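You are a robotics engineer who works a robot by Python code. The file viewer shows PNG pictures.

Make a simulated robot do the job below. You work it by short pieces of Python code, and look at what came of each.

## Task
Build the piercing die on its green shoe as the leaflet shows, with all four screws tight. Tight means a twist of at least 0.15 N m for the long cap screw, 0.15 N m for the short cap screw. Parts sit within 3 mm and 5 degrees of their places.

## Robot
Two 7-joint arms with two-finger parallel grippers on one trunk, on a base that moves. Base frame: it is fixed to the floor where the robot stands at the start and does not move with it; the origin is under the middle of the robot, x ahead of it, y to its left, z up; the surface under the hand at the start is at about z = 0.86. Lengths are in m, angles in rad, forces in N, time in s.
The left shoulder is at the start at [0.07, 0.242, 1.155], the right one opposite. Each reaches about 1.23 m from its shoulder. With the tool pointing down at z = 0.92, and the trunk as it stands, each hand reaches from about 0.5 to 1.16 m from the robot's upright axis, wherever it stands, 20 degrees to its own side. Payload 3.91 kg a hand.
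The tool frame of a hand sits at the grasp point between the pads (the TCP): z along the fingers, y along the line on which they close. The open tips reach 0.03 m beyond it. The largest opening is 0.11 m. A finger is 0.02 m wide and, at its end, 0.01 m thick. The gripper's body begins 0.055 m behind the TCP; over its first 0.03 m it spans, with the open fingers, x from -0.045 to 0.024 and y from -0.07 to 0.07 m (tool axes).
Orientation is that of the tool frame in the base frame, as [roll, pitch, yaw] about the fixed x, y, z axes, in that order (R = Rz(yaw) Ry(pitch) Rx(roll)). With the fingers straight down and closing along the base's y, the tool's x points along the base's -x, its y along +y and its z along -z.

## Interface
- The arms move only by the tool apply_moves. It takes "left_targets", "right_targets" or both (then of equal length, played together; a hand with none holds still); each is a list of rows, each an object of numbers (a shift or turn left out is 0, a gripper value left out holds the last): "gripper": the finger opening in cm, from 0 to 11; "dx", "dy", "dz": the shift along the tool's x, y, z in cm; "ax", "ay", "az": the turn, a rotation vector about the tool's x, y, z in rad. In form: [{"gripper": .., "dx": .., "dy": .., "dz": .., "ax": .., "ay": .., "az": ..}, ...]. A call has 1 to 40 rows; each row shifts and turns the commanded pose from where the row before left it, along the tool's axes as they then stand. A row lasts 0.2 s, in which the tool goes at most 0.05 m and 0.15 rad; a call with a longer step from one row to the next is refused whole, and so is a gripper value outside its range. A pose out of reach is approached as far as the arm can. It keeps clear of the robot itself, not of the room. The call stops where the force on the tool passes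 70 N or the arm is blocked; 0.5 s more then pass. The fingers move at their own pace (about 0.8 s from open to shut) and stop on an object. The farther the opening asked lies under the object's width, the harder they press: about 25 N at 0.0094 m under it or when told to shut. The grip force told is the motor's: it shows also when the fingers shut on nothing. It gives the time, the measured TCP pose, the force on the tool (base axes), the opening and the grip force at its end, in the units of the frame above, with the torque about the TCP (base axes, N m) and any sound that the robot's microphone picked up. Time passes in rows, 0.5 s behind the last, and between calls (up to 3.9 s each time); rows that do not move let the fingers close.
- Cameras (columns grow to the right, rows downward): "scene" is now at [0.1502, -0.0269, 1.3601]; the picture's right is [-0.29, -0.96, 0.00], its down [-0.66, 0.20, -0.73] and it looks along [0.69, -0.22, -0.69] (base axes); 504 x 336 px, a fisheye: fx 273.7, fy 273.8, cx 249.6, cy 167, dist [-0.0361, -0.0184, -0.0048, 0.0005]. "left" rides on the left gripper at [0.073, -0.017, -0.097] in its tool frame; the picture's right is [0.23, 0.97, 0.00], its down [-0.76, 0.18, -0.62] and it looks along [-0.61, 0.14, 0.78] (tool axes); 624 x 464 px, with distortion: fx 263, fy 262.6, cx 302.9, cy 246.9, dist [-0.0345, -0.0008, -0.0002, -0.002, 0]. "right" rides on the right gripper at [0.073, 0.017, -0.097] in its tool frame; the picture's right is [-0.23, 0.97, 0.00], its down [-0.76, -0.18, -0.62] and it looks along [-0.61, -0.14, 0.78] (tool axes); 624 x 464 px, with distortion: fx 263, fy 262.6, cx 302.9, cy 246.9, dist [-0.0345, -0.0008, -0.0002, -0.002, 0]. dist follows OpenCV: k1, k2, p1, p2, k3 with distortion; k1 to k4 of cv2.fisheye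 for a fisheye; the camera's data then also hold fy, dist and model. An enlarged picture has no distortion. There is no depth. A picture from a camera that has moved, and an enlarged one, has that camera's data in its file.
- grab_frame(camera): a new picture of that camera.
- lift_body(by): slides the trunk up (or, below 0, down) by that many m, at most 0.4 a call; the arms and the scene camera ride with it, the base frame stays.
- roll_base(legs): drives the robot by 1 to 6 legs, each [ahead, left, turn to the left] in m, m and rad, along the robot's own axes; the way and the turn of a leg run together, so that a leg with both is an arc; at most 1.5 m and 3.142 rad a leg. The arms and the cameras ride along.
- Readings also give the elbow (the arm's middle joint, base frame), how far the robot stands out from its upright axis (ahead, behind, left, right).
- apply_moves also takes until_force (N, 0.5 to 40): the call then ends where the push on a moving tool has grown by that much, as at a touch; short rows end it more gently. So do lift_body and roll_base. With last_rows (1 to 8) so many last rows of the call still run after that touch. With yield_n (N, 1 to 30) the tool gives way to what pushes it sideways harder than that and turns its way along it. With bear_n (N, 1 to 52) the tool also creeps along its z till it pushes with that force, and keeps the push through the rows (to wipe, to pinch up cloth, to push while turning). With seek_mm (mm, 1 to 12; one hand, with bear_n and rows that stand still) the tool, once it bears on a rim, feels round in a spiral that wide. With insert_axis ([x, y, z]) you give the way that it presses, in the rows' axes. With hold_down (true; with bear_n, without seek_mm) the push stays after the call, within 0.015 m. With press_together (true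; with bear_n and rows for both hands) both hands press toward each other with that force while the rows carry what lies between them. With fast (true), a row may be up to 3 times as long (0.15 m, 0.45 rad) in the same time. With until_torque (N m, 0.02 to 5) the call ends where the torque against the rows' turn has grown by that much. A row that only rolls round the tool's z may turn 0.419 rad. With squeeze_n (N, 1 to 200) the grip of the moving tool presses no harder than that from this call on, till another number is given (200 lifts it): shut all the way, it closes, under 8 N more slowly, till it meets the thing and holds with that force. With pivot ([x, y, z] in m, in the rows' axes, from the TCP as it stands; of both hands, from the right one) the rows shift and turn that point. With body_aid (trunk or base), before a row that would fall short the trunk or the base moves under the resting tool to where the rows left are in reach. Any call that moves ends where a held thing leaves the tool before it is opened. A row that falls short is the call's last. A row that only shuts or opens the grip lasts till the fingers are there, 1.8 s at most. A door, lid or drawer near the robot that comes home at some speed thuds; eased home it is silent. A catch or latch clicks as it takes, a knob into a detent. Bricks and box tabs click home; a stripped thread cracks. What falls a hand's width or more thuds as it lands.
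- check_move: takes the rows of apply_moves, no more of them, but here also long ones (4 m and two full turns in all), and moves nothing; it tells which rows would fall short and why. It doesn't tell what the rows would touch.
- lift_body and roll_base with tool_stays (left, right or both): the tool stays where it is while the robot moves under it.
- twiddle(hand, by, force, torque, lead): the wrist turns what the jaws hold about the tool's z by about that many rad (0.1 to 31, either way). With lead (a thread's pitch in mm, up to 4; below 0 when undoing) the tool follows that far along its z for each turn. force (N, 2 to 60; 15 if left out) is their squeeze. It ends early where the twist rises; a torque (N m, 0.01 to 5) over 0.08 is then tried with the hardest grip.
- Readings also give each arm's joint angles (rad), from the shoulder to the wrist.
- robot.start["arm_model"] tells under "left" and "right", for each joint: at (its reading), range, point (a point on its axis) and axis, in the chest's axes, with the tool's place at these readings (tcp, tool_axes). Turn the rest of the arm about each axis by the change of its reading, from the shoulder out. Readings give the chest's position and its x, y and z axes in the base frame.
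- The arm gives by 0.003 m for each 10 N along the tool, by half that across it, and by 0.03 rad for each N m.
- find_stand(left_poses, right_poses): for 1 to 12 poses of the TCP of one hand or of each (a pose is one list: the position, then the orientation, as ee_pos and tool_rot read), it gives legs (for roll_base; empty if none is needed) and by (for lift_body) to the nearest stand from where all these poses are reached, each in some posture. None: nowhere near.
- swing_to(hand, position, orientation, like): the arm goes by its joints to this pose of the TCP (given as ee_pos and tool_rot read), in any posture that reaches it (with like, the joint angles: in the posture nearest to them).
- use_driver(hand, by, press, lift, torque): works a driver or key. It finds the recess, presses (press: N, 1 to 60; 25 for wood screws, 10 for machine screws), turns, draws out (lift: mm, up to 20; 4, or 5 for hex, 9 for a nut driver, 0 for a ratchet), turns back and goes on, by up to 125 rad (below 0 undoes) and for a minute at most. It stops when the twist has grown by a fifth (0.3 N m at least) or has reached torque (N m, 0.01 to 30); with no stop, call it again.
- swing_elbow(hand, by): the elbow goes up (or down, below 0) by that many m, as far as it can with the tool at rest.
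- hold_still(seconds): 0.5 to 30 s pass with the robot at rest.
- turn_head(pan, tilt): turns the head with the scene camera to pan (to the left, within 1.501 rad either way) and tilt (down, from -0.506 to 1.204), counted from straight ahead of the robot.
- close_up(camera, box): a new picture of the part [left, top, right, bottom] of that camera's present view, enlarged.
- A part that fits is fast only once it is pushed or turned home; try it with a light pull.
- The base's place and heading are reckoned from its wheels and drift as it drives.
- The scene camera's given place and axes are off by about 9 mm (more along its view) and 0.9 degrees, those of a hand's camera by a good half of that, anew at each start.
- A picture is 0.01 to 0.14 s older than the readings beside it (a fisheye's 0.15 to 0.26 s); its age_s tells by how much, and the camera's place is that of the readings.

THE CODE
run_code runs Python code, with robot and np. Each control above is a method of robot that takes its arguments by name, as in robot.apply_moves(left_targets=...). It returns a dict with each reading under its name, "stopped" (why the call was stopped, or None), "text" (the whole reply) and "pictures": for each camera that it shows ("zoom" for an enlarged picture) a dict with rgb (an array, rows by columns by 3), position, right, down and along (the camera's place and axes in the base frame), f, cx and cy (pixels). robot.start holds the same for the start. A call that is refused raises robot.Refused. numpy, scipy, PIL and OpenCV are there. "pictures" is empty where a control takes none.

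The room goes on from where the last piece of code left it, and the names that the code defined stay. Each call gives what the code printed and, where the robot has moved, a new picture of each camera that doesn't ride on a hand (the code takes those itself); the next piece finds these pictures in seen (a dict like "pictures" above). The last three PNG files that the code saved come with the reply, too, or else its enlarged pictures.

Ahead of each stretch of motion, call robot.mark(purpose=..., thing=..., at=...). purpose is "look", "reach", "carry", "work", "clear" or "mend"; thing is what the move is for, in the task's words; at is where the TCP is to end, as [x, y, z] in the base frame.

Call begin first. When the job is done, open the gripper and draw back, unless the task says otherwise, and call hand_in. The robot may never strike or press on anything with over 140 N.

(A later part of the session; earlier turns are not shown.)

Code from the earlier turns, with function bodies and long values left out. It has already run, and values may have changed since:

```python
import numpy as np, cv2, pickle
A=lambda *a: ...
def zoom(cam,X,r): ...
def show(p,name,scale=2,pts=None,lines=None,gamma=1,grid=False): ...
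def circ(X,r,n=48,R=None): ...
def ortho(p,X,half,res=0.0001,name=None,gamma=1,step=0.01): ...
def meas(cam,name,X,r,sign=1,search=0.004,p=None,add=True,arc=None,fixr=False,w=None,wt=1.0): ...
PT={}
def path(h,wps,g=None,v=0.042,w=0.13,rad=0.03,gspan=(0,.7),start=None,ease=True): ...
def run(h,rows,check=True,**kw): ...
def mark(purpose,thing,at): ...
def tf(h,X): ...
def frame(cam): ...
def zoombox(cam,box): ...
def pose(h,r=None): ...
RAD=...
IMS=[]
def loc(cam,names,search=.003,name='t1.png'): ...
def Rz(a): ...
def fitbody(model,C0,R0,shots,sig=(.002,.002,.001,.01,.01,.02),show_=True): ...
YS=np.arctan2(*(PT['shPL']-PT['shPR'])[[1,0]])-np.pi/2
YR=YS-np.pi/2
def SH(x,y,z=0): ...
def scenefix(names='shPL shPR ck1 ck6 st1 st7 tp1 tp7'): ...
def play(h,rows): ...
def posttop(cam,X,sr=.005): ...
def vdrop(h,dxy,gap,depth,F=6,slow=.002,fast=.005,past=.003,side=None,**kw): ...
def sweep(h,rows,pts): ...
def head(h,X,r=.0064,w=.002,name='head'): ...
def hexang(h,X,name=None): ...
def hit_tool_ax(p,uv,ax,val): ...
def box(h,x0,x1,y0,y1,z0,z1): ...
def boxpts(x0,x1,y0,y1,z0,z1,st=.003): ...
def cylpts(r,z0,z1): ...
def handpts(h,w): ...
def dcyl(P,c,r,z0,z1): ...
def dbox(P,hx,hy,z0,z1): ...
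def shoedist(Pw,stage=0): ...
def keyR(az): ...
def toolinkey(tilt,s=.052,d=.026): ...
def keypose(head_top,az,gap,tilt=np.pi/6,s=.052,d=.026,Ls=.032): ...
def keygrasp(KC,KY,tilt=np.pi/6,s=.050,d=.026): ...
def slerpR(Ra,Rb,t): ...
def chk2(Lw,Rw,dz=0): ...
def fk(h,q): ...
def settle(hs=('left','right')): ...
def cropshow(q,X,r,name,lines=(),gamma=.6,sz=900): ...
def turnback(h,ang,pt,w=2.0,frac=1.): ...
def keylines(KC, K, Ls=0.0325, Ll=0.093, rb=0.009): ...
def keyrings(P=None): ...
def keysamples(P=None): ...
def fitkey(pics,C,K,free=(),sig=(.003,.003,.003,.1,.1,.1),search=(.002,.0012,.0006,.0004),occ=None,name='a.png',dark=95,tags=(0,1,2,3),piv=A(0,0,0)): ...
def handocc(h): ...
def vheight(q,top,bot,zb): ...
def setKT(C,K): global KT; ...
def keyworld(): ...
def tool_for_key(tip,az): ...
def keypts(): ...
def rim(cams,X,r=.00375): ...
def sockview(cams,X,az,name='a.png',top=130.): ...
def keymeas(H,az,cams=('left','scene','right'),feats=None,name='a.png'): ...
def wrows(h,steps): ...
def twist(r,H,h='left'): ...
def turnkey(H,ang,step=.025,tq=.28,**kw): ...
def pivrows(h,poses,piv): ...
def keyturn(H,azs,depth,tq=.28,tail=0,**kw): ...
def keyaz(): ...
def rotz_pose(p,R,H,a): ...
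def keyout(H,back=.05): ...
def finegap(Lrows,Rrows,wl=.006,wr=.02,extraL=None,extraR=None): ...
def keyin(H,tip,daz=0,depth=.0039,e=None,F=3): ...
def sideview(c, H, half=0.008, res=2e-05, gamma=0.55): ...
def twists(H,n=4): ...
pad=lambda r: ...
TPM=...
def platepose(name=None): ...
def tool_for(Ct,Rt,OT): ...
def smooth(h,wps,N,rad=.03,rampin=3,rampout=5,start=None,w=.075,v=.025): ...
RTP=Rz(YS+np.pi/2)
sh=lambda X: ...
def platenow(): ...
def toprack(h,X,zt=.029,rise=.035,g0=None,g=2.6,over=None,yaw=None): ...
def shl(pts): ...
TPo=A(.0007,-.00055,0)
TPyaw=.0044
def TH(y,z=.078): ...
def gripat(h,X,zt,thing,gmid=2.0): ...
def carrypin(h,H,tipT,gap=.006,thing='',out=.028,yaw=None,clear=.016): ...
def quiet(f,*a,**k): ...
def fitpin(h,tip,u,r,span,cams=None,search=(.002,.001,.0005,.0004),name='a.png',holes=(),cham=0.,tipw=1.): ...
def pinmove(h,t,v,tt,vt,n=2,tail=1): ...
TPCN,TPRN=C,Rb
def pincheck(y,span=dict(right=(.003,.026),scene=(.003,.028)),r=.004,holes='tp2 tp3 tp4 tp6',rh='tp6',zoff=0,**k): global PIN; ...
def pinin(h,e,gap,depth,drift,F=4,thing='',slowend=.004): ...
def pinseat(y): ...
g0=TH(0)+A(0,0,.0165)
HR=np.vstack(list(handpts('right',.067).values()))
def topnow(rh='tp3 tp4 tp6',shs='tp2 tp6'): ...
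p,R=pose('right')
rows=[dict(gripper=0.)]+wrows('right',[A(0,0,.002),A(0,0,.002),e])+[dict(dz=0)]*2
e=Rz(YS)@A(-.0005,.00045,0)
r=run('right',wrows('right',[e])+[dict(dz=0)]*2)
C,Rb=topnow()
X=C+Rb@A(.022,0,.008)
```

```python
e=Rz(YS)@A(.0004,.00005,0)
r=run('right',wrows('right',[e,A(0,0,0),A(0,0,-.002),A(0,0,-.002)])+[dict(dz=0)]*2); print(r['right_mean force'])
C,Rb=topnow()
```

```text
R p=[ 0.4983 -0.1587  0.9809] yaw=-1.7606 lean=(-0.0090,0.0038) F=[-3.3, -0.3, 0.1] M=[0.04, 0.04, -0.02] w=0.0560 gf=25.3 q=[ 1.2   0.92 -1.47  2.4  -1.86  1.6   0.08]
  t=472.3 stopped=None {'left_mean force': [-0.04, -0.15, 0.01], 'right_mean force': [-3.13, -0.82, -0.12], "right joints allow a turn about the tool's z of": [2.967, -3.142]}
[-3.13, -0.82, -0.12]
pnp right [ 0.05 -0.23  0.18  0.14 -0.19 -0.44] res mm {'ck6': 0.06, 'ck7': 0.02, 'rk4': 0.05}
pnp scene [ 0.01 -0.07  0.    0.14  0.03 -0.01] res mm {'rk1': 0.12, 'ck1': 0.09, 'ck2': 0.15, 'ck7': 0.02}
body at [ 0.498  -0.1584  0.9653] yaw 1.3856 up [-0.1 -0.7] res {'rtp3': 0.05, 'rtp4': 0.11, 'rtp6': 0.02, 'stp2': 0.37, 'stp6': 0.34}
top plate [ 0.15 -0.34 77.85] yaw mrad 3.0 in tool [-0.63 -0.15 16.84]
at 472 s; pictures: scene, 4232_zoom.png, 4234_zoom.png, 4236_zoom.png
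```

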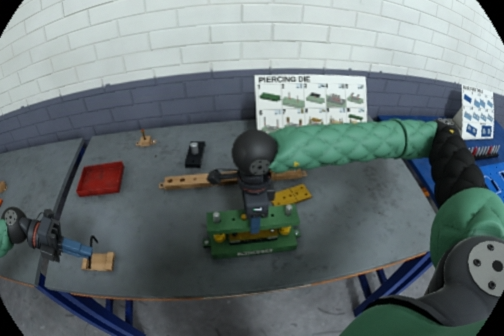

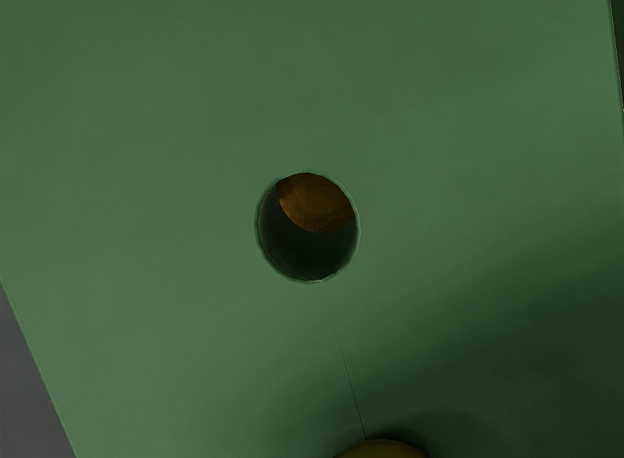

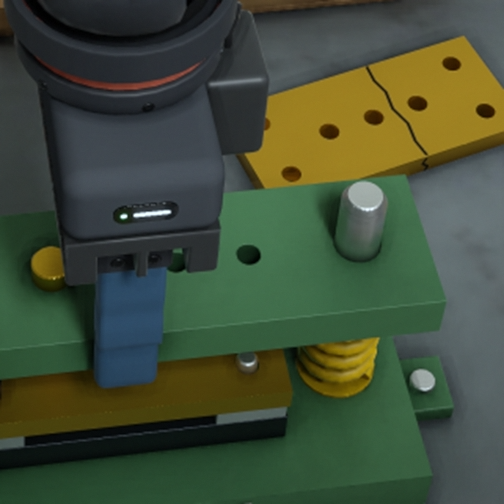

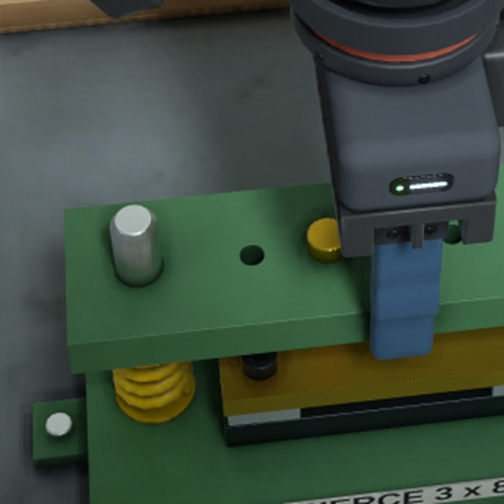

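```python
rows,tgt=toprack('right',PT['pu2'],zt=.0275,g0=7.2,rise=.04)
rows=wrows('right',[Rz(YS)@A(-.0003,0,0)])+[dict(dz=0)]+rows
mark('reach','punch (second)',tgt)
r=run('right',rows+[dict(dz=0)]*2)
quiet(scenefix,'rk1 rk2 rk3 ck1 ck2 ck6 ck7')
def topscene(names):
    global TPo,TPyaw,TPCN,TPRN
    C,Rb=fitbody(TPM,SH(0,0,.0779),RTP,[('scene',names,1,.002,None)],sig=(.002,.002,.00005,.001,.001,.02),show_=False); print('top plate',sh(C).round(2))
    TPo=sh(C)*A(.001,.001,0); TPyaw=np.arctan2(Rb[1,0],Rb[0,0])-YS-np.pi/2; TPCN,TPRN=C,Rb
topscene('tp2 tp3 tp4 tp6')
PT['rk5']=A(.7222,-.2120,.8788); RAD['rk5']=.00465
quiet(loc,'right','rk3 rk4',name=None); PT['rk5']=meas('right','rk5',PT['rk5'],.00465,add=False)
Xp=head('right',PT['pu2'],r=.007); print(tf('right',Xp)*1000); IMS.clear()
show(frame('right'),'a.png',1.5,gamma=.7)
```

```text
R p=[ 0.7138 -0.2494  0.9491] yaw=-1.7526 lean=(0.0060,0.0019) F=[0.5, 0.1, 0.1] M=[-0.01, -0.02, 0.02] w=0.0258 gf=0.0 q=[ 1.24  0.92 -1.44  1.94 -1.81  1.51 -0.38]
  t=475.4 stopped=None {'left_mean force': [0.3, 0.02, -0.14], 'right_mean force': [0.17, 0.14, -0.66], "right joints allow a turn about the tool's z of": [3.491, -2.618]}
pnp scene [ 0.03 -0.03  0.    0.05  0.06 -0.  ] res mm {'rk1': 0.09, 'rk2': 0.07, 'rk3': 0.05, 'ck1': 0.01, 'ck2': 0.08, 'ck6': 0.0, 'ck7': 0.03}
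body at [ 0.4974 -0.158   0.9654] yaw 1.3864 up [0. 0.] res {'stp2': 0.01, 'stp3': 0.02, 'stp4': 0.01, 'stp6': 0.04}
top plate [-0.46 -0.02 77.9 ]
pnp right [ 0.83  0.02  0.12 -0.15  0.98  0.83] res mm {'rk4': 0.03}
right  rk5      [ 0.7223 -0.212   0.8788] d=9.37 e=0.017 vs PT [0.13 0.03 0.  ]
right  head     [ 0.7146 -0.2523  0.9219] d=13.80 e=0.067 vs PT 
right  head     [ 0.7146 -0.2523  0.9219] d=13.82 e=0.064 vs PT 
[-2.2684  0.0277 27.6742]
at 475 s; pictures: scene, a.png
```

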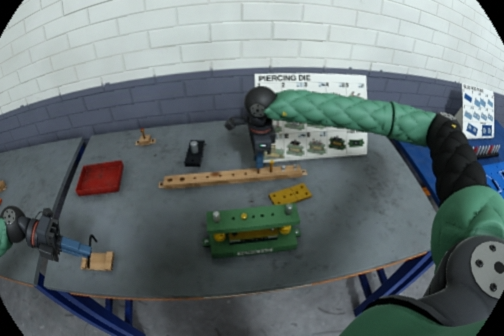

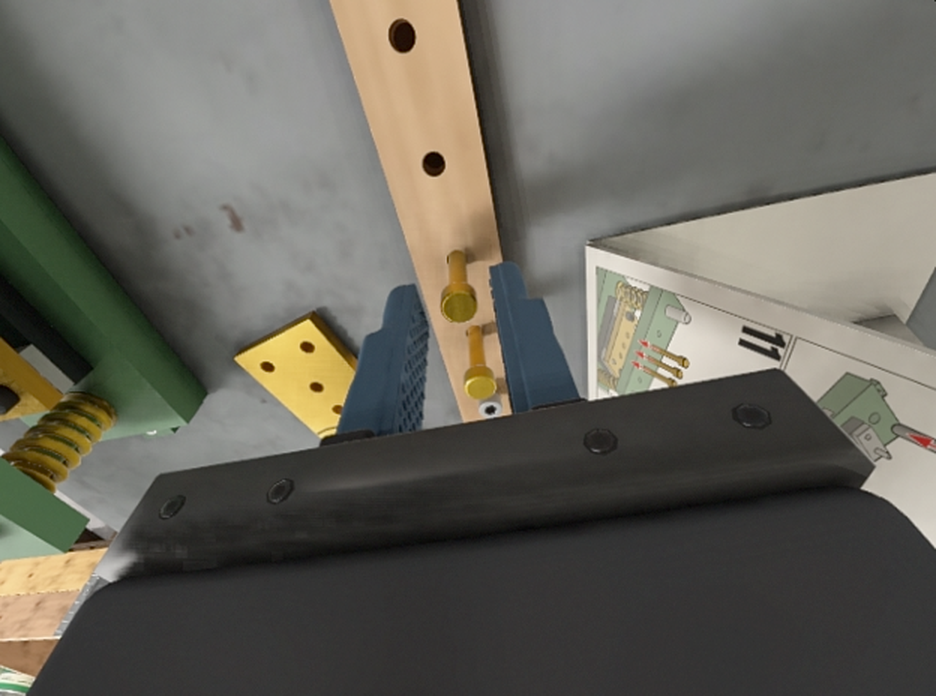

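```python
r=gripat('right',Xp,.0232,'punch (second)')
quiet(loc,'right','rk4 rk5',name=None); hz=tf('right',Xp); print(hz*1000)
PIN=(A(hz[0],0,hz[2]+.0584),A(0,0,-1.))
H=TH(0); rows,hov=carrypin('right',H,PIN[0],gap=.004,thing='punch (second)',clear=.018)
r=run('right',rows+[dict(dz=0)]*2)
t,v,H=pincheck(0,cham=.0015,search=(.0012,.0007,.0004))
```

```text
R p=[ 0.7149 -0.2515  0.946 ] yaw=-1.7536 lean=(-0.0049,-0.0011) F=[-0.4, -0.6, -0.9] M=[-0.02, 0.02, 0.01] w=0.0125 gf=24.8 q=[ 1.24  0.92 -1.44  1.93 -1.81  1.51 -0.39]
  t=476.4 stopped=None {'left_mean force': [-0.04, -0.16, -0.09], 'right_mean force': [-0.09, 0.01, 0.05], "right joints allow a turn about the tool's z of": [3.491, -2.618]}
pnp right [ 0.73 -0.51  0.27  0.48  1.2   0.33] res mm {'rk4': 0.06, 'rk5': 0.08}
[-0.1037 -0.4017 24.0861]
R p=[ 0.4979 -0.1575  1.0511] yaw=-1.7606 lean=(-0.0016,0.0003) F=[-0.3, 0.3, -0.5] M=[0.01, -0.01, 0.0] w=0.0124 gf=24.7 q=[ 1.31  0.92 -1.4   2.44 -1.7   1.66  0.11]
  t=478.7 stopped=None {'left_mean force': [-0.12, 0.47, 0.24], 'right_mean force': [0.11, -0.3, -0.6], "right joints allow a turn about the tool's z of": [2.967, -3.142]}
pnp right [-0.01 -0.47  0.1   0.87 -0.18 -0.39] res mm {'ck1': 0.01, 'ck2': 0.07, 'ck3': 0.05, 'ck6': 0.06, 'ck7': 0.08, 'rk4': 0.07}
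pnp scene [-0.03 -0.03  0.    0.05 -0.06 -0.01] res mm {'rk1': 0.03, 'rk2': 0.08, 'rk3': 0.1, 'rk4': 0.04, 'ck1': 0.06, 'ck2': 0.05, 'ck6': 0.04, 'ck7': 0.04}
pin: tilt (shoe axes, top leans) mrad [ 2.1 -6.3] tip in tool [ 0.39 -0.15 82.42] n [62, 62] med [0.24, 0.79]
tip - hole (shoe axes) [0.27 0.98 2.99]
at 479 s; pictures: scene, a.png
```

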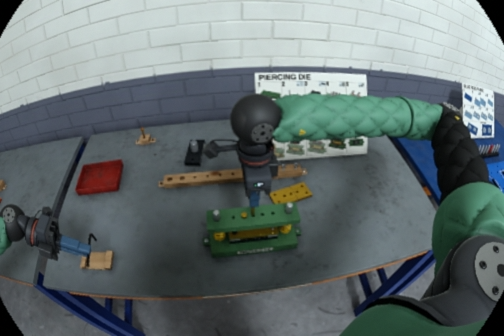

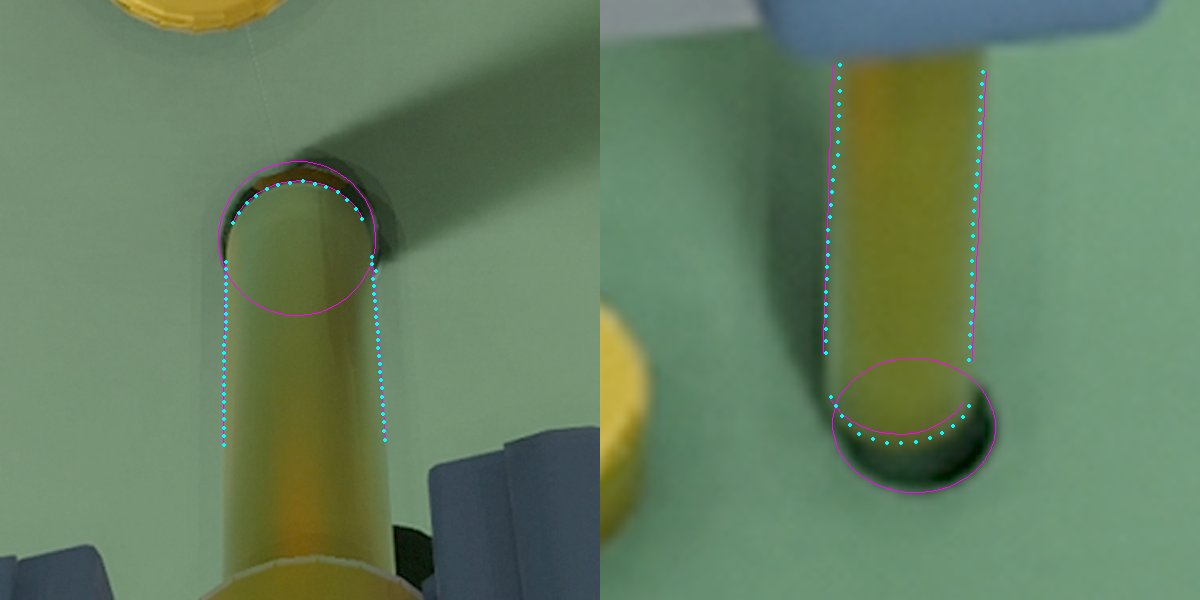

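```python
r=pinin('right',Rz(YS)@A(-.00025,-.0009,0),.003,.0503,Rz(YS)@A(-.0003,-.0002,0),F=5,thing='punch (second)',slowend=.006)
pinseat(0)
```

```text
R p=[ 0.4978 -0.1594  1.0081] yaw=-1.7626 lean=(0.0033,0.0034) F=[2.3, 1.7, -1.2] M=[0.1, -0.1, 0.0] w=0.0124 gf=25.3 q=[ 1.25  0.93 -1.44  2.43 -1.8   1.62  0.1 ]
  t=482.2 stopped=stopped in row 15 (right hand): the force on the tool changed by as much as was asked; the commanded pose now lies on the row's line, as far along as the tool got {"right joints allow a turn about the tool's z of": [2.967, -3.142], 'stopped in row 15 (right hand)': "the force on the tool changed by as much as was asked; the commanded pose now lies on the row's line, as far along as the tool got"}
pnp right [-0.48  0.08  0.03 -0.5  -0.79 -0.65] res mm {'ck3': 0.05, 'ck6': 0.03, 'ck7': 0.06, 'rk4': 0.04}
tip - hole [ -0.12  -0.52 -39.37]
at 482 s; pictures: scene, a.png
```

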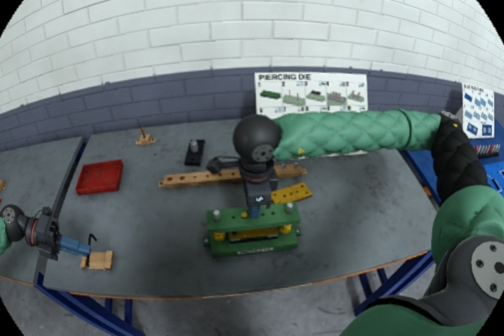

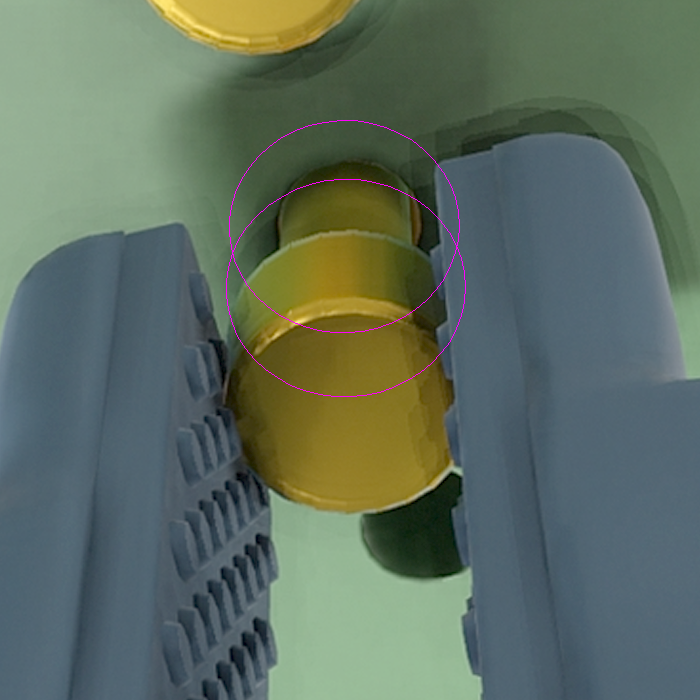

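```python
r=run('right',wrows('right',[A(.0004,.00045,-.0005),A(0,0,-.002),A(0,0,-.002)]+[A(0,0,-.0015)]*5),until_force=5.5)
pinseat(0)
```

```text
R p=[ 0.4965 -0.1583  0.9969] yaw=-1.7596 lean=(0.0000,-0.0031) F=[1.4, 2.9, 1.1] M=[0.1, -0.07, -0.01] w=0.0124 gf=25.3 q=[ 1.24  0.92 -1.45  2.42 -1.82  1.62  0.1 ]
  t=484.1 stopped=None {"right joints allow a turn about the tool's z of": [2.967, -3.142]}
pnp right [ 0.58  0.09 -0.5   0.44  1.76  1.32] res mm {'ck3': 0.07, 'ck6': 0.05, 'ck7': 0.04, 'rk4': 0.07}
tip - hole [ -0.19  -0.74 -50.34]
at 484 s; pictures: scene, a.png
```

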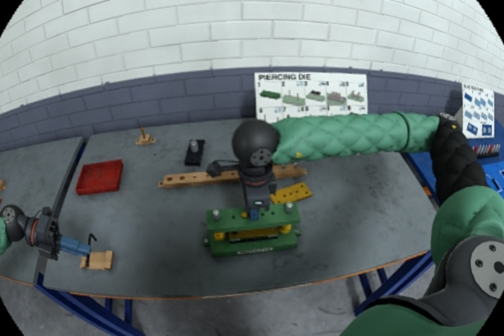

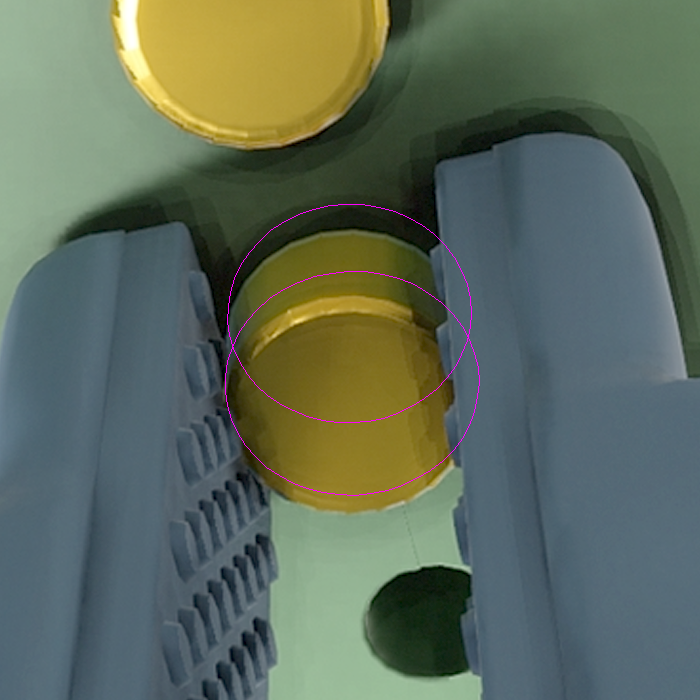

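```python
rows,tgt=toprack('right',PT['pu3'],zt=.0275,g0=2.6,rise=.025)
mark('reach','punch (third)',tgt)
r=run('right',rows+[dict(dz=0)]*2)
quiet(scenefix,'rk1 rk2 rk3 rk4 ck1 ck2 ck6 ck7'); topscene('tp2 tp3 tp6')
quiet(loc,'right','rk4 rk5',name=None); PT['rk6']=meas('right','rk6',A(.7147,-.2523,.8788),.00465,add=False); RAD['rk6']=.00465
Xp=head('right',PT['pu3'],r=.007); print(tf('right',Xp)*1000); IMS.clear()
show(frame('right'),'a.png',1.5,gamma=.7); show(zoom('scene',SH(0,0,.07),.07),'b.png',2,gamma=.7,lines=[circ(TH(y,.0859),.007) for y in (0,.022)])
```

```text
R p=[ 0.7082 -0.2942  0.947 ] yaw=-1.7626 lean=(-0.0070,-0.0017) F=[-0.6, -0.5, 0.1] M=[0.0, -0.01, 0.01] w=0.0264 gf=0.0 q=[ 1.23  0.99 -1.42  1.94 -1.8   1.51 -0.44]
  t=486.9 stopped=None {'left_mean force': [-0.01, -0.57, -0.31], 'right_mean force': [0.43, -0.24, -0.81], "right joints allow a turn about the tool's z of": [3.491, -2.443]}
pnp scene [ 0.01 -0.08  0.02  0.16  0.02 -0.01] res mm {'rk1': 0.11, 'rk2': 0.02, 'rk3': 0.07, 'rk4': 0.09, 'ck1': 0.08, 'ck2': 0.07, 'ck6': 0.06, 'ck7': 0.08}
body at [ 0.4973 -0.158   0.9654] yaw 1.3861 up [0. 0.] res {'stp2': 0.02, 'stp3': 0.0, 'stp6': 0.02}
top plate [-0.6  -0.07 77.9 ]
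pnp right [-0.33 -0.16 -0.19  0.37 -0.41 -0.31] res mm {'rk5': 0.01}
right  rk6      [ 0.7146 -0.2525  0.8788] d=9.43 e=0.016 vs PT 
right  head     [ 0.7068 -0.2932  0.9219] d=13.95 e=0.071 vs PT 
right  head     [ 0.7068 -0.2932  0.9219] d=13.96 e=0.061 vs PT 
[ 0.5045 -0.82   26.3638]
at 487 s; pictures: scene, a.png, b.png
```

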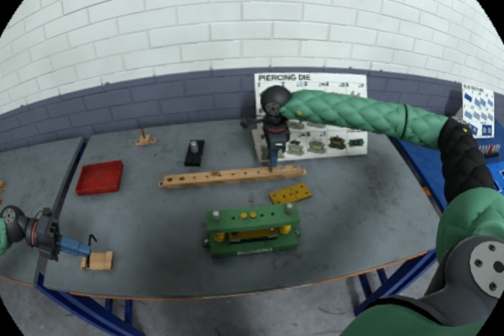

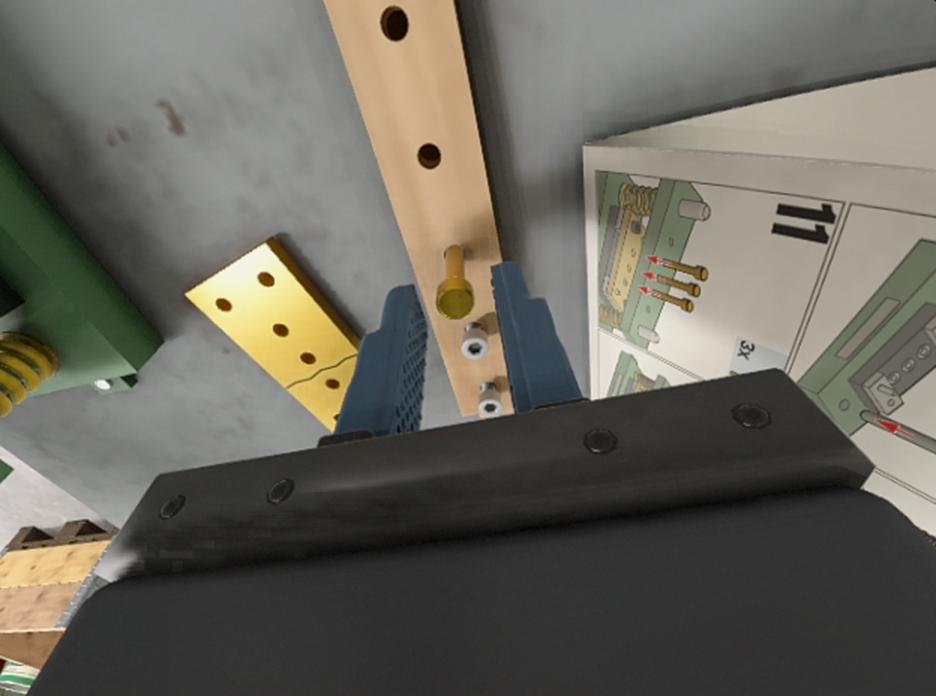

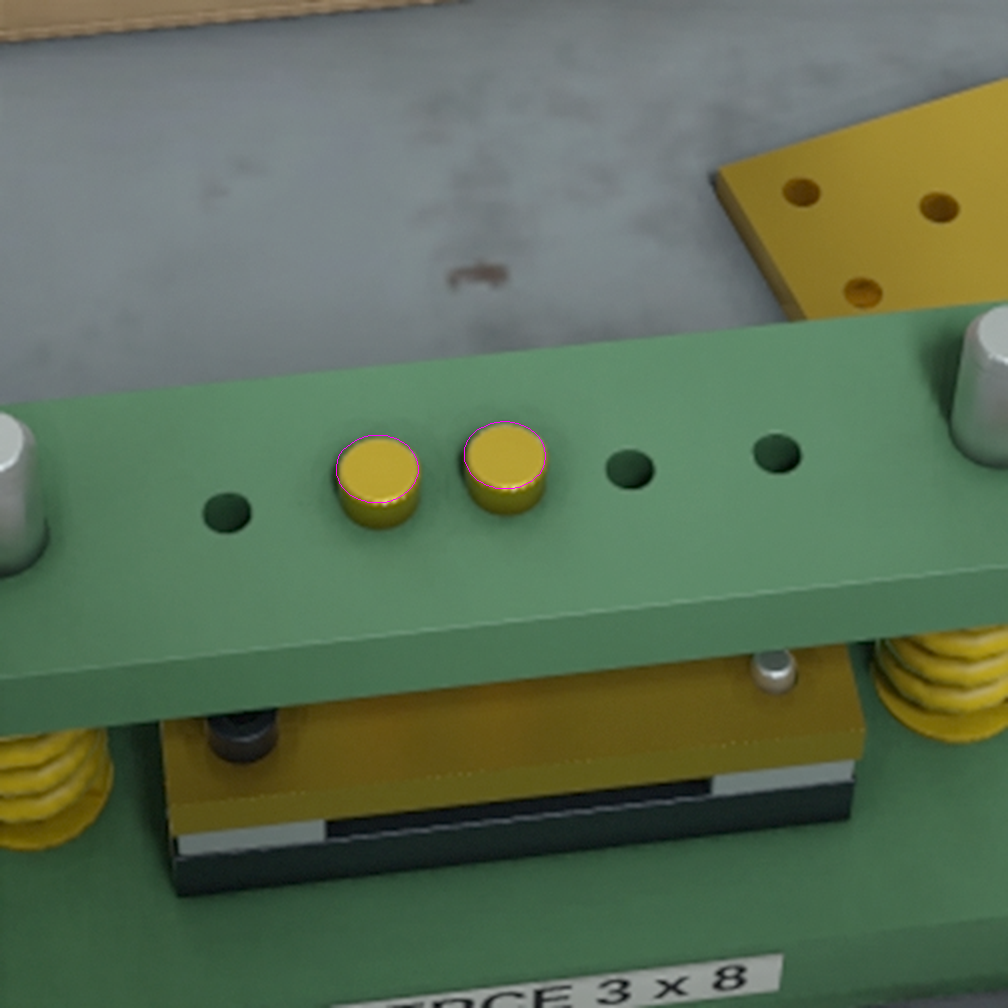

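```python
r=gripat('right',Xp,.0232,'punch (third)')
quiet(loc,'right','rk5 rk6',name=None); hz=tf('right',Xp); print(hz*1000)
PIN=(A(hz[0],0,hz[2]+.0584),A(0,0,-1.))
H=TH(-.022); rows,hov=carrypin('right',H,PIN[0],gap=.0045,thing='punch (third)',clear=.02)
pin=cylpts(.004,.03,.0833); HR=np.vstack(list(handpts('right',.013).values())+[pin])
print([round(shoedist(p_+HR@R_.T,1)[0]*1e3) for p_,R_ in play('right',rows)])
r=run('right',rows+[dict(dz=0)]*2)
t,v,H=pincheck(-.022,cham=.001,search=(.0012,.0007,.0004))
```

```text
R p=[ 0.7057 -0.2916  0.943 ] yaw=-1.7606 lean=(0.0043,-0.0018) F=[1.2, -0.1, 0.3] M=[0.02, -0.04, -0.01] w=0.0125 gf=25.3 q=[ 1.22  0.99 -1.43  1.95 -1.81  1.5  -0.43]
  t=488.0 stopped=None {'left_mean force': [0.15, 0.01, -0.19], 'right_mean force': [-0.01, 0.09, 0.32], "right joints allow a turn about the tool's z of": [3.491, -2.443]}
pnp right [ 0.91  0.25 -0.12 -0.27  0.9   1.02] res mm {'rk5': 0.05, 'rk6': 0.04}
[-0.5068 -0.2182 22.8889]
[3, 25, 63, 85, 97, 80, 44, 17, 7, 2]
R p=[ 0.4921 -0.1794  1.0518] yaw=-1.7626 lean=(-0.0019,-0.0017) F=[0.5, 0.3, -1.2] M=[-0.01, 0.02, 0.0] w=0.0125 gf=24.5 q=[ 1.3   0.98 -1.38  2.46 -1.7   1.66  0.08]
  t=490.3 stopped=None {'left_mean force': [-0.48, 0.02, -0.55], 'right_mean force': [0.45, 0.18, -0.71], "right joints allow a turn about the tool's z of": [2.967, -2.967]}
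pnp right [-0.16 -0.15 -0.26  0.18  0.08 -0.26] res mm {'ck1': 0.05, 'ck2': 0.08, 'ck3': 0.05, 'ck6': 0.09, 'ck7': 0.02, 'rk4': 0.02}
pnp scene [ 0.03 -0.06 -0.    0.11  0.05 -0.  ] res mm {'rk1': 0.07, 'rk2': 0.01, 'rk3': 0.11, 'rk4': 0.12, 'ck1': 0.06, 'ck2': 0.1, 'ck6': 0.04, 'ck7': 0.05}
pin: tilt (shoe axes, top leans) mrad [11.1  0.5] tip in tool [ 0.79 -0.65 80.6 ] n [62, 62] med [0.1, 0.45]
tip - hole (shoe axes) [-1.62  0.55  7.1 ]
at 490 s; pictures: scene, a.png
```

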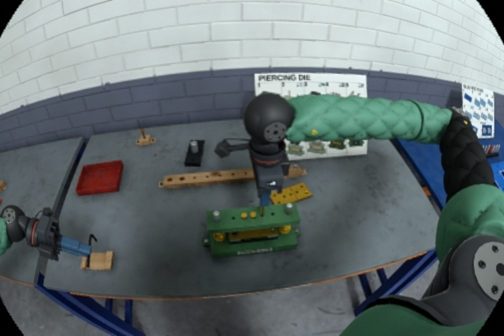

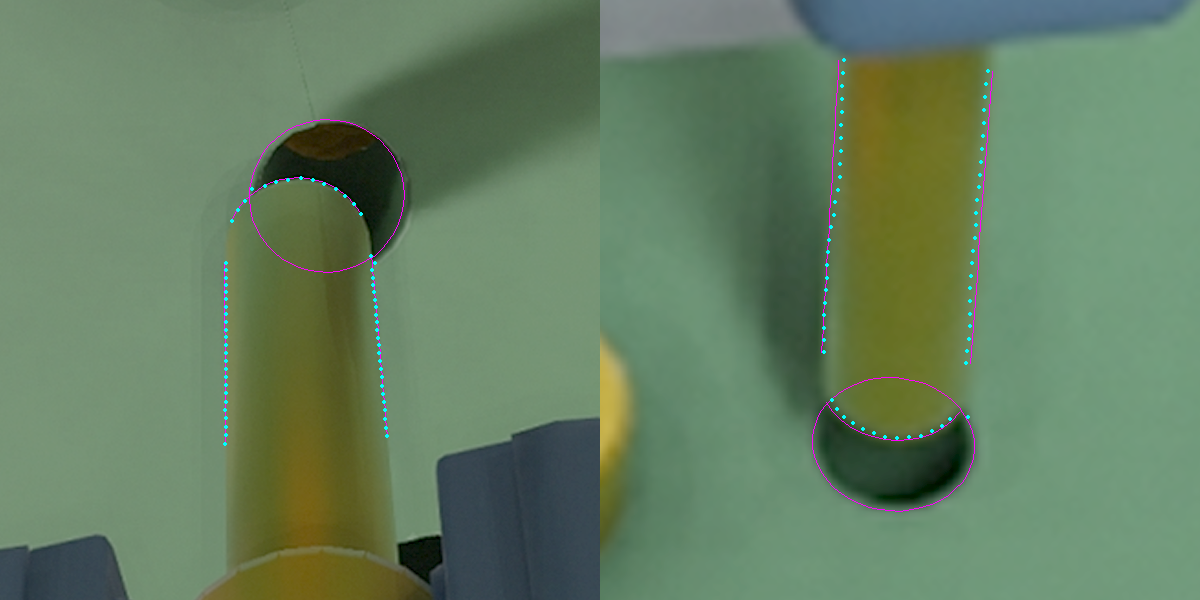

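```python
vt=Rz(YS)@A(-.001,0,1); vt/=np.linalg.norm(vt)
rows,PIN=pinmove('right',t,v,H+Rz(YS)@A(.0002,0,.003),vt,tail=2)
r=run('right',rows)
t,v,H=pincheck(-.022,cham=.001,search=(.0006,.0005,.0004))
Xh=meas('right','tp3',H,.0044,search=0,w=.001,add=False) if False else None
```

```text
R p=[ 0.4934 -0.1792  1.0495] yaw=-1.7596 lean=(0.0066,0.0048) F=[-1.0, -0.3, -1.0] M=[-0.02, 0.06, 0.01] w=0.0125 gf=25.1 q=[ 1.29  0.98 -1.38  2.46 -1.72  1.65  0.07]
  t=491.2 stopped=None {'left_mean force': [0.26, -0.18, 0.03], 'right_mean force': [-0.15, -0.18, -0.17], "right joints allow a turn about the tool's z of": [2.967, -2.967]}
pnp right [ 0.24  0.3   0.73 -1.44 -0.61  0.86] res mm {'ck1': 0.05, 'ck2': 0.04, 'ck3': 0.08, 'ck6': 0.04, 'ck7': 0.02, 'rk4': 0.18}
pnp scene [-0.   -0.04 -0.    0.08 -0.01  0.  ] res mm {'rk1': 0.08, 'rk2': 0.05, 'rk3': 0.13, 'rk4': 0.09, 'ck1': 0.03, 'ck2': 0.06, 'ck6': 0.02, 'ck7': 0.01}
pin: tilt (shoe axes, top leans) mrad [ 6.  -2.5] tip in tool [ 0.54 -0.75 81.31] n [62, 62] med [0.24, 0.9]
tip - hole (shoe axes) [-0.11  0.47  3.03]
at 491 s; pictures: scene, a.png
```

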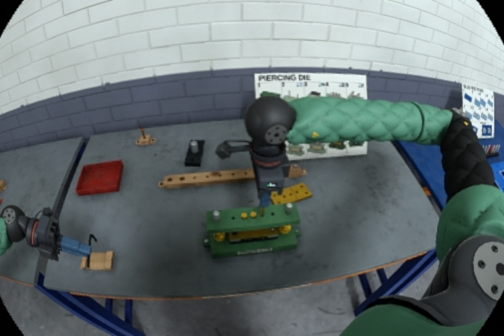

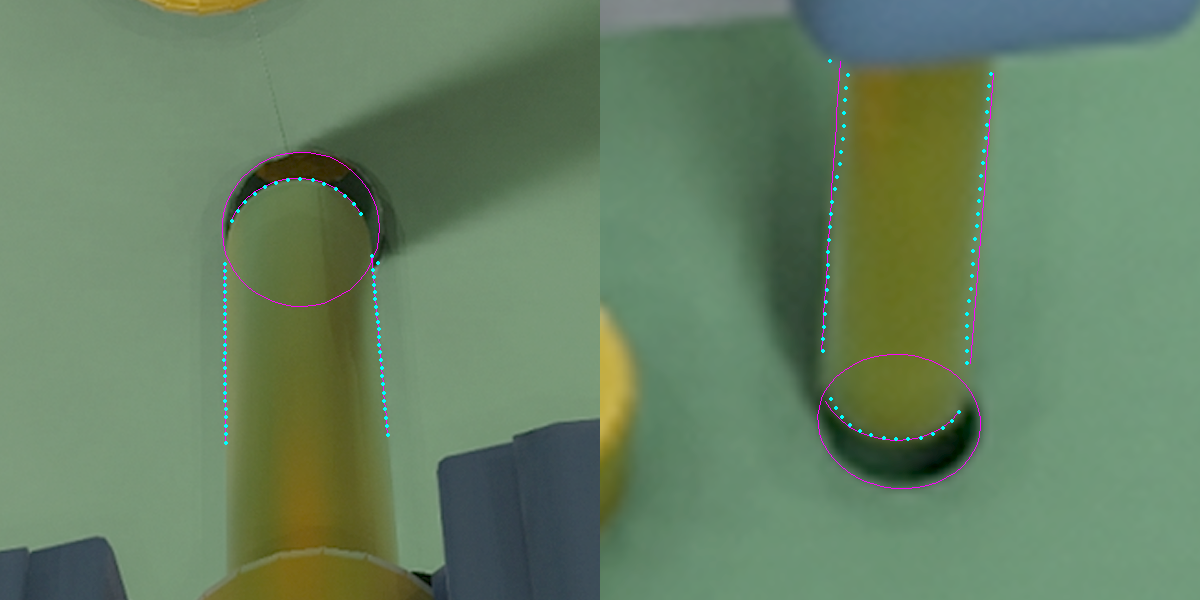

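```python
r=pinin('right',Rz(YS)@A(.00025,-.0004,0),.003,.0503,Rz(YS)@A(0,.0001,0),F=6.5,thing='punch (third)',slowend=.006)
pinseat(-.022)
```

```text
R p=[ 0.4928 -0.1801  0.9956] yaw=-1.7596 lean=(0.0041,0.0023) F=[-3.6, -1.1, 0.1] M=[-0.06, 0.11, -0.02] w=0.0125 gf=25.1 q=[ 1.23  0.98 -1.45  2.44 -1.82  1.6   0.06]
  t=495.7 stopped=stopped in row 18 (right hand): the force on the tool changed by as much as was asked; the commanded pose now lies on the row's line, as far along as the tool got {"right joints allow a turn about the tool's z of": [2.967, -2.967], 'stopped in row 18 (right hand)': "the force on the tool changed by as much as was asked; the commanded pose now lies on the row's line, as far along as the tool got"}
pnp right [ 0.47 -0.25 -0.39  0.7   1.02  0.67] res mm {'ck2': 0.12, 'ck3': 0.01, 'ck6': 0.05, 'ck7': 0.09}
tip - hole [  0.09   0.18 -50.07]
at 496 s; pictures: scene, a.png
```

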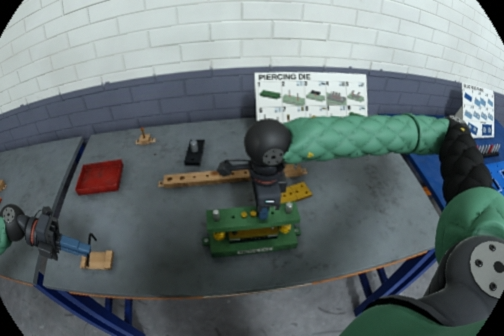

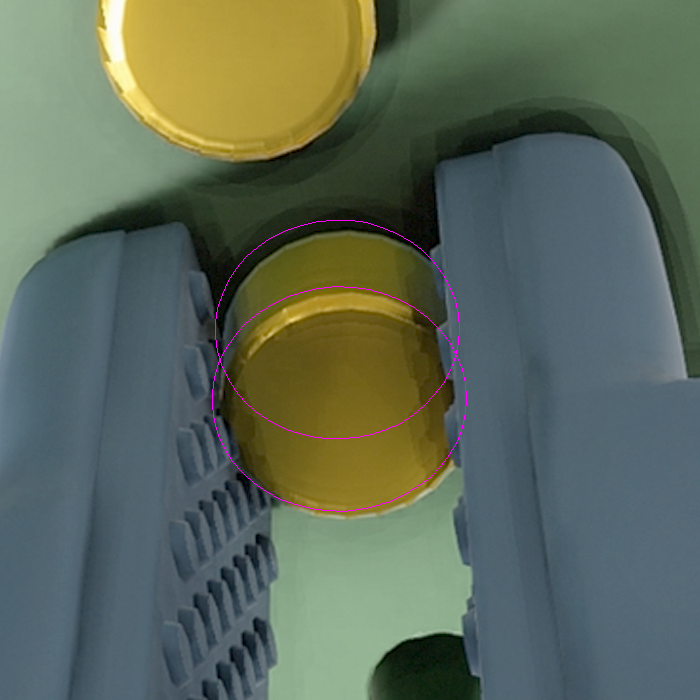

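```python
quiet(scenefix,'rk1 rk2 rk3 ck2 ck6 ck7')
KSC=A(.886,-.074,.877)
q=zoom('scene',KSC,.07); show(q,'a.png',2.2,gamma=.5)
ortho(q,KSC,(.075,.06),res=.00015,name='b.png',gamma=.5)
show(zoombox('scene',[258,128,338,162]),'c.png',2.4,gamma=.9)
```

```text
pnp scene [ 0.   -0.02 -0.    0.04  0.01  0.  ] res mm {'rk1': 0.09, 'rk2': 0.06, 'rk3': 0.1, 'ck2': 0.07}
at 496 s; pictures: a.png, b.png, c.png
```

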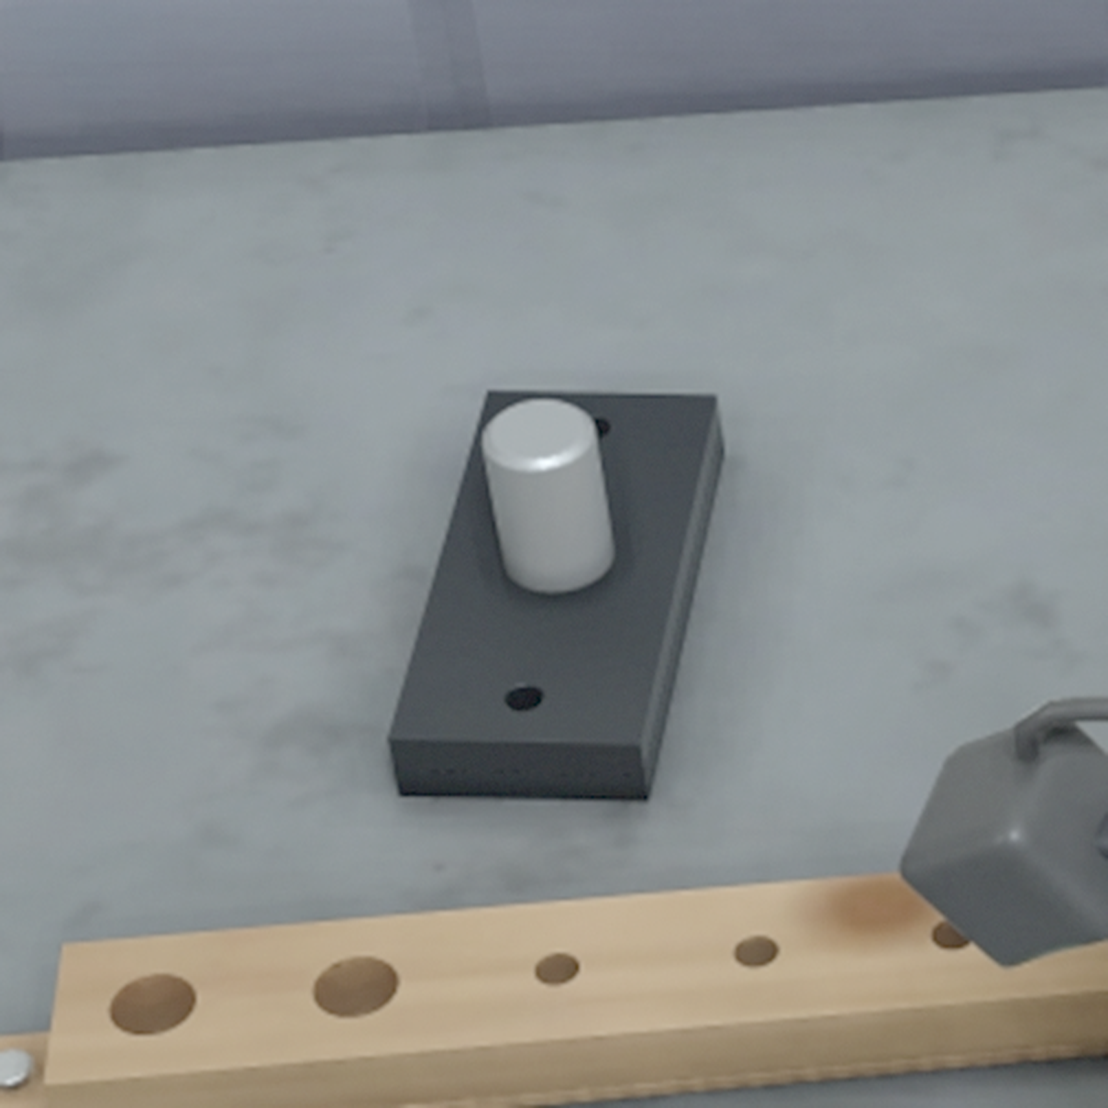

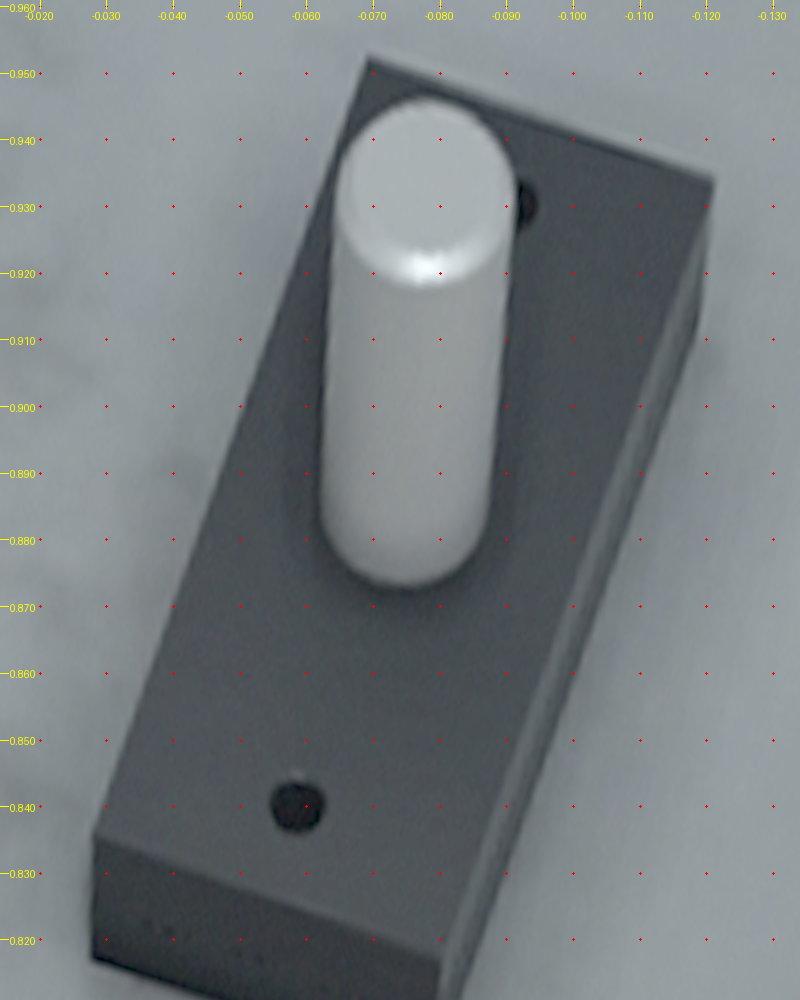

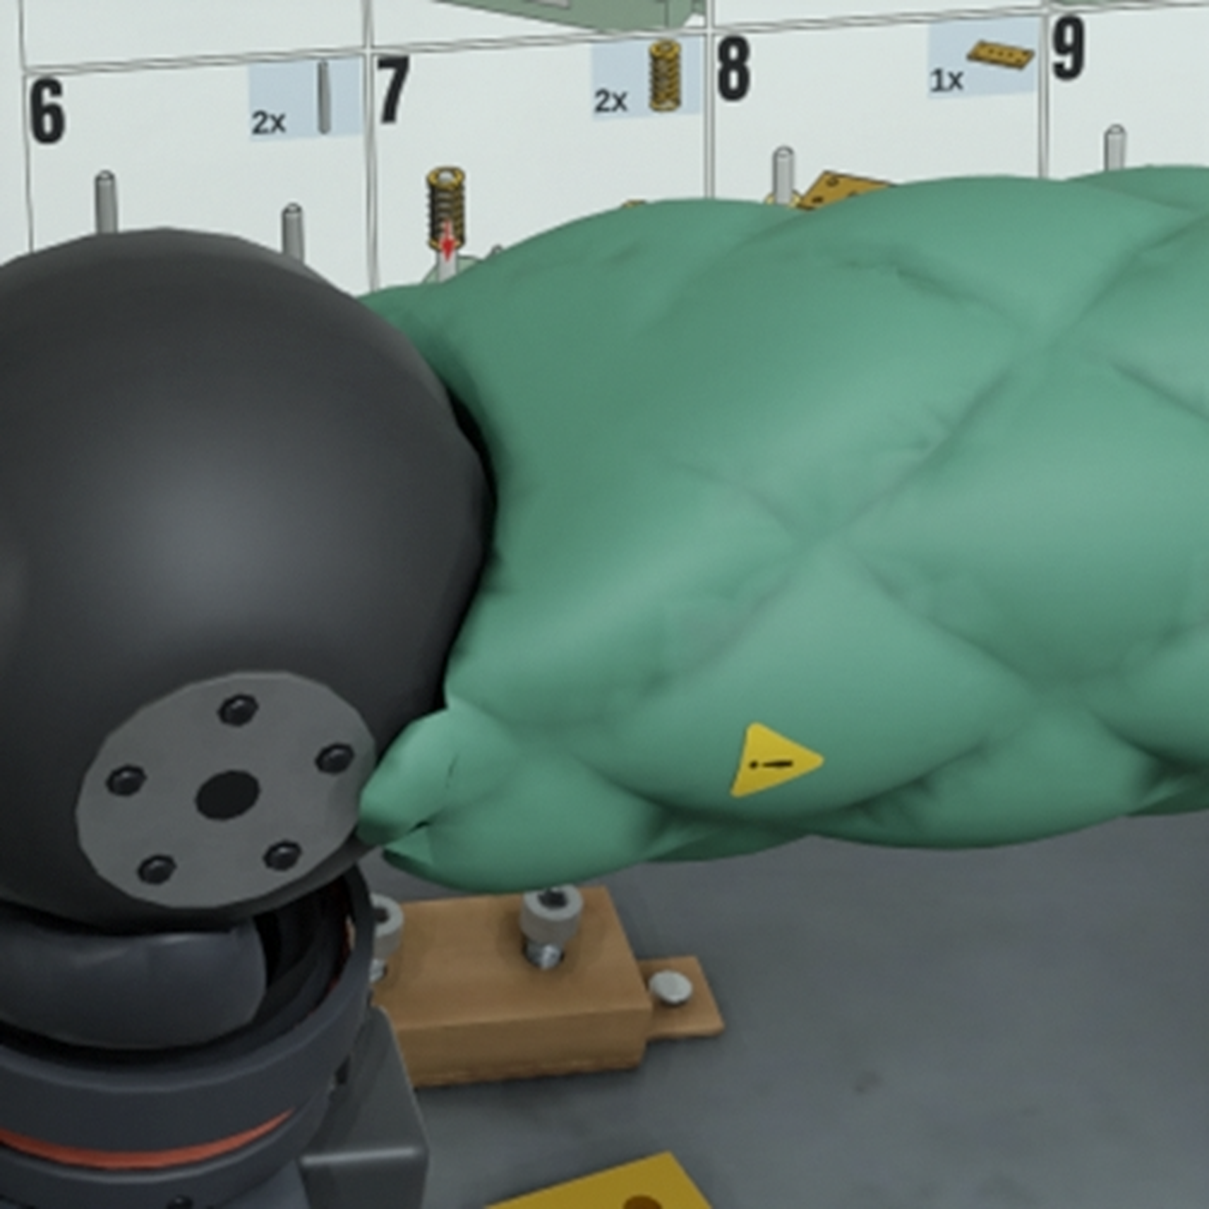

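```python
KSC=A(.8852,-.0746,.877); KSY=-.3396
p,R=pose('right'); hov=KSC+A(0,0,.047)
rows=[dict(gripper=2.6)]+path('right',[(p+A(0,0,.028),None),(p+A(.08,.01,.035),YR+.25),(hov+A(-.02,-.004,.06),KSY-.06),(hov,KSY)],g=7.6,rad=[.012,.04,.035],gspan=(.4,1))
HR=np.vstack(list(handpts('right',.03).values()))
print([round(shoedist(p_+HR@R_.T,1)[0]*1e3) for p_,R_ in play('right',rows)],[r_.get('gripper') for r_ in rows])
mark('reach','shank plate',hov)
r=run('right',rows+[dict(dz=0)]*2); print(r['right_elbow'])
show(frame('right'),'a.png',2,gamma=.6)
quiet(scenefix,'rk3 rk4 ck1 ck2 ck6 ck7'); topscene('tp2 tp6')
show(zoom('scene',SH(0,0,.07),.07),'b.png',2,gamma=.7,lines=[circ(TH(y,.0859),.007) for y in (-.022,0,.022)])
```

```text
[1, 1, 24, 32, 40, 61, 88, 119, 120, 115, 109, 104, 97, 74, 47, 35] [2.6, None, None, None, None, None, 7.6, 7.6, 7.6, 7.6, 7.6, 7.6, 7.6, 7.6, 7.6]
R p=[ 0.884  -0.0758  0.9244] yaw=-0.3436 lean=(-0.0021,0.0001) F=[0.1, 0.3, 0.0] M=[0.01, 0.03, 0.0] w=0.0762 gf=0.1 q=[ 1.34  0.48 -1.51  1.42 -1.78  1.48 -1.86]
  t=499.4 stopped=None {'left_mean force': [-0.02, -0.12, -0.36], 'right_mean force': [0.51, -0.05, -0.46], "right joints allow a turn about the tool's z of": [5.236, -1.047]}
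[0.5529, -0.458, 1.1707]
pnp scene [-0.02 -0.07  0.01  0.14 -0.03  0.  ] res mm {'rk3': 0.06, 'rk4': 0.14, 'ck1': 0.08, 'ck2': 0.04, 'ck6': 0.09, 'ck7': 0.08}
body at [ 0.4973 -0.158   0.9654] yaw 1.3852 up [0. 0.] res {'stp2': 0.0, 'stp6': 0.01}
top plate [-0.55 -0.08 77.9 ]
at 499 s; pictures: scene, a.png, b.png
```

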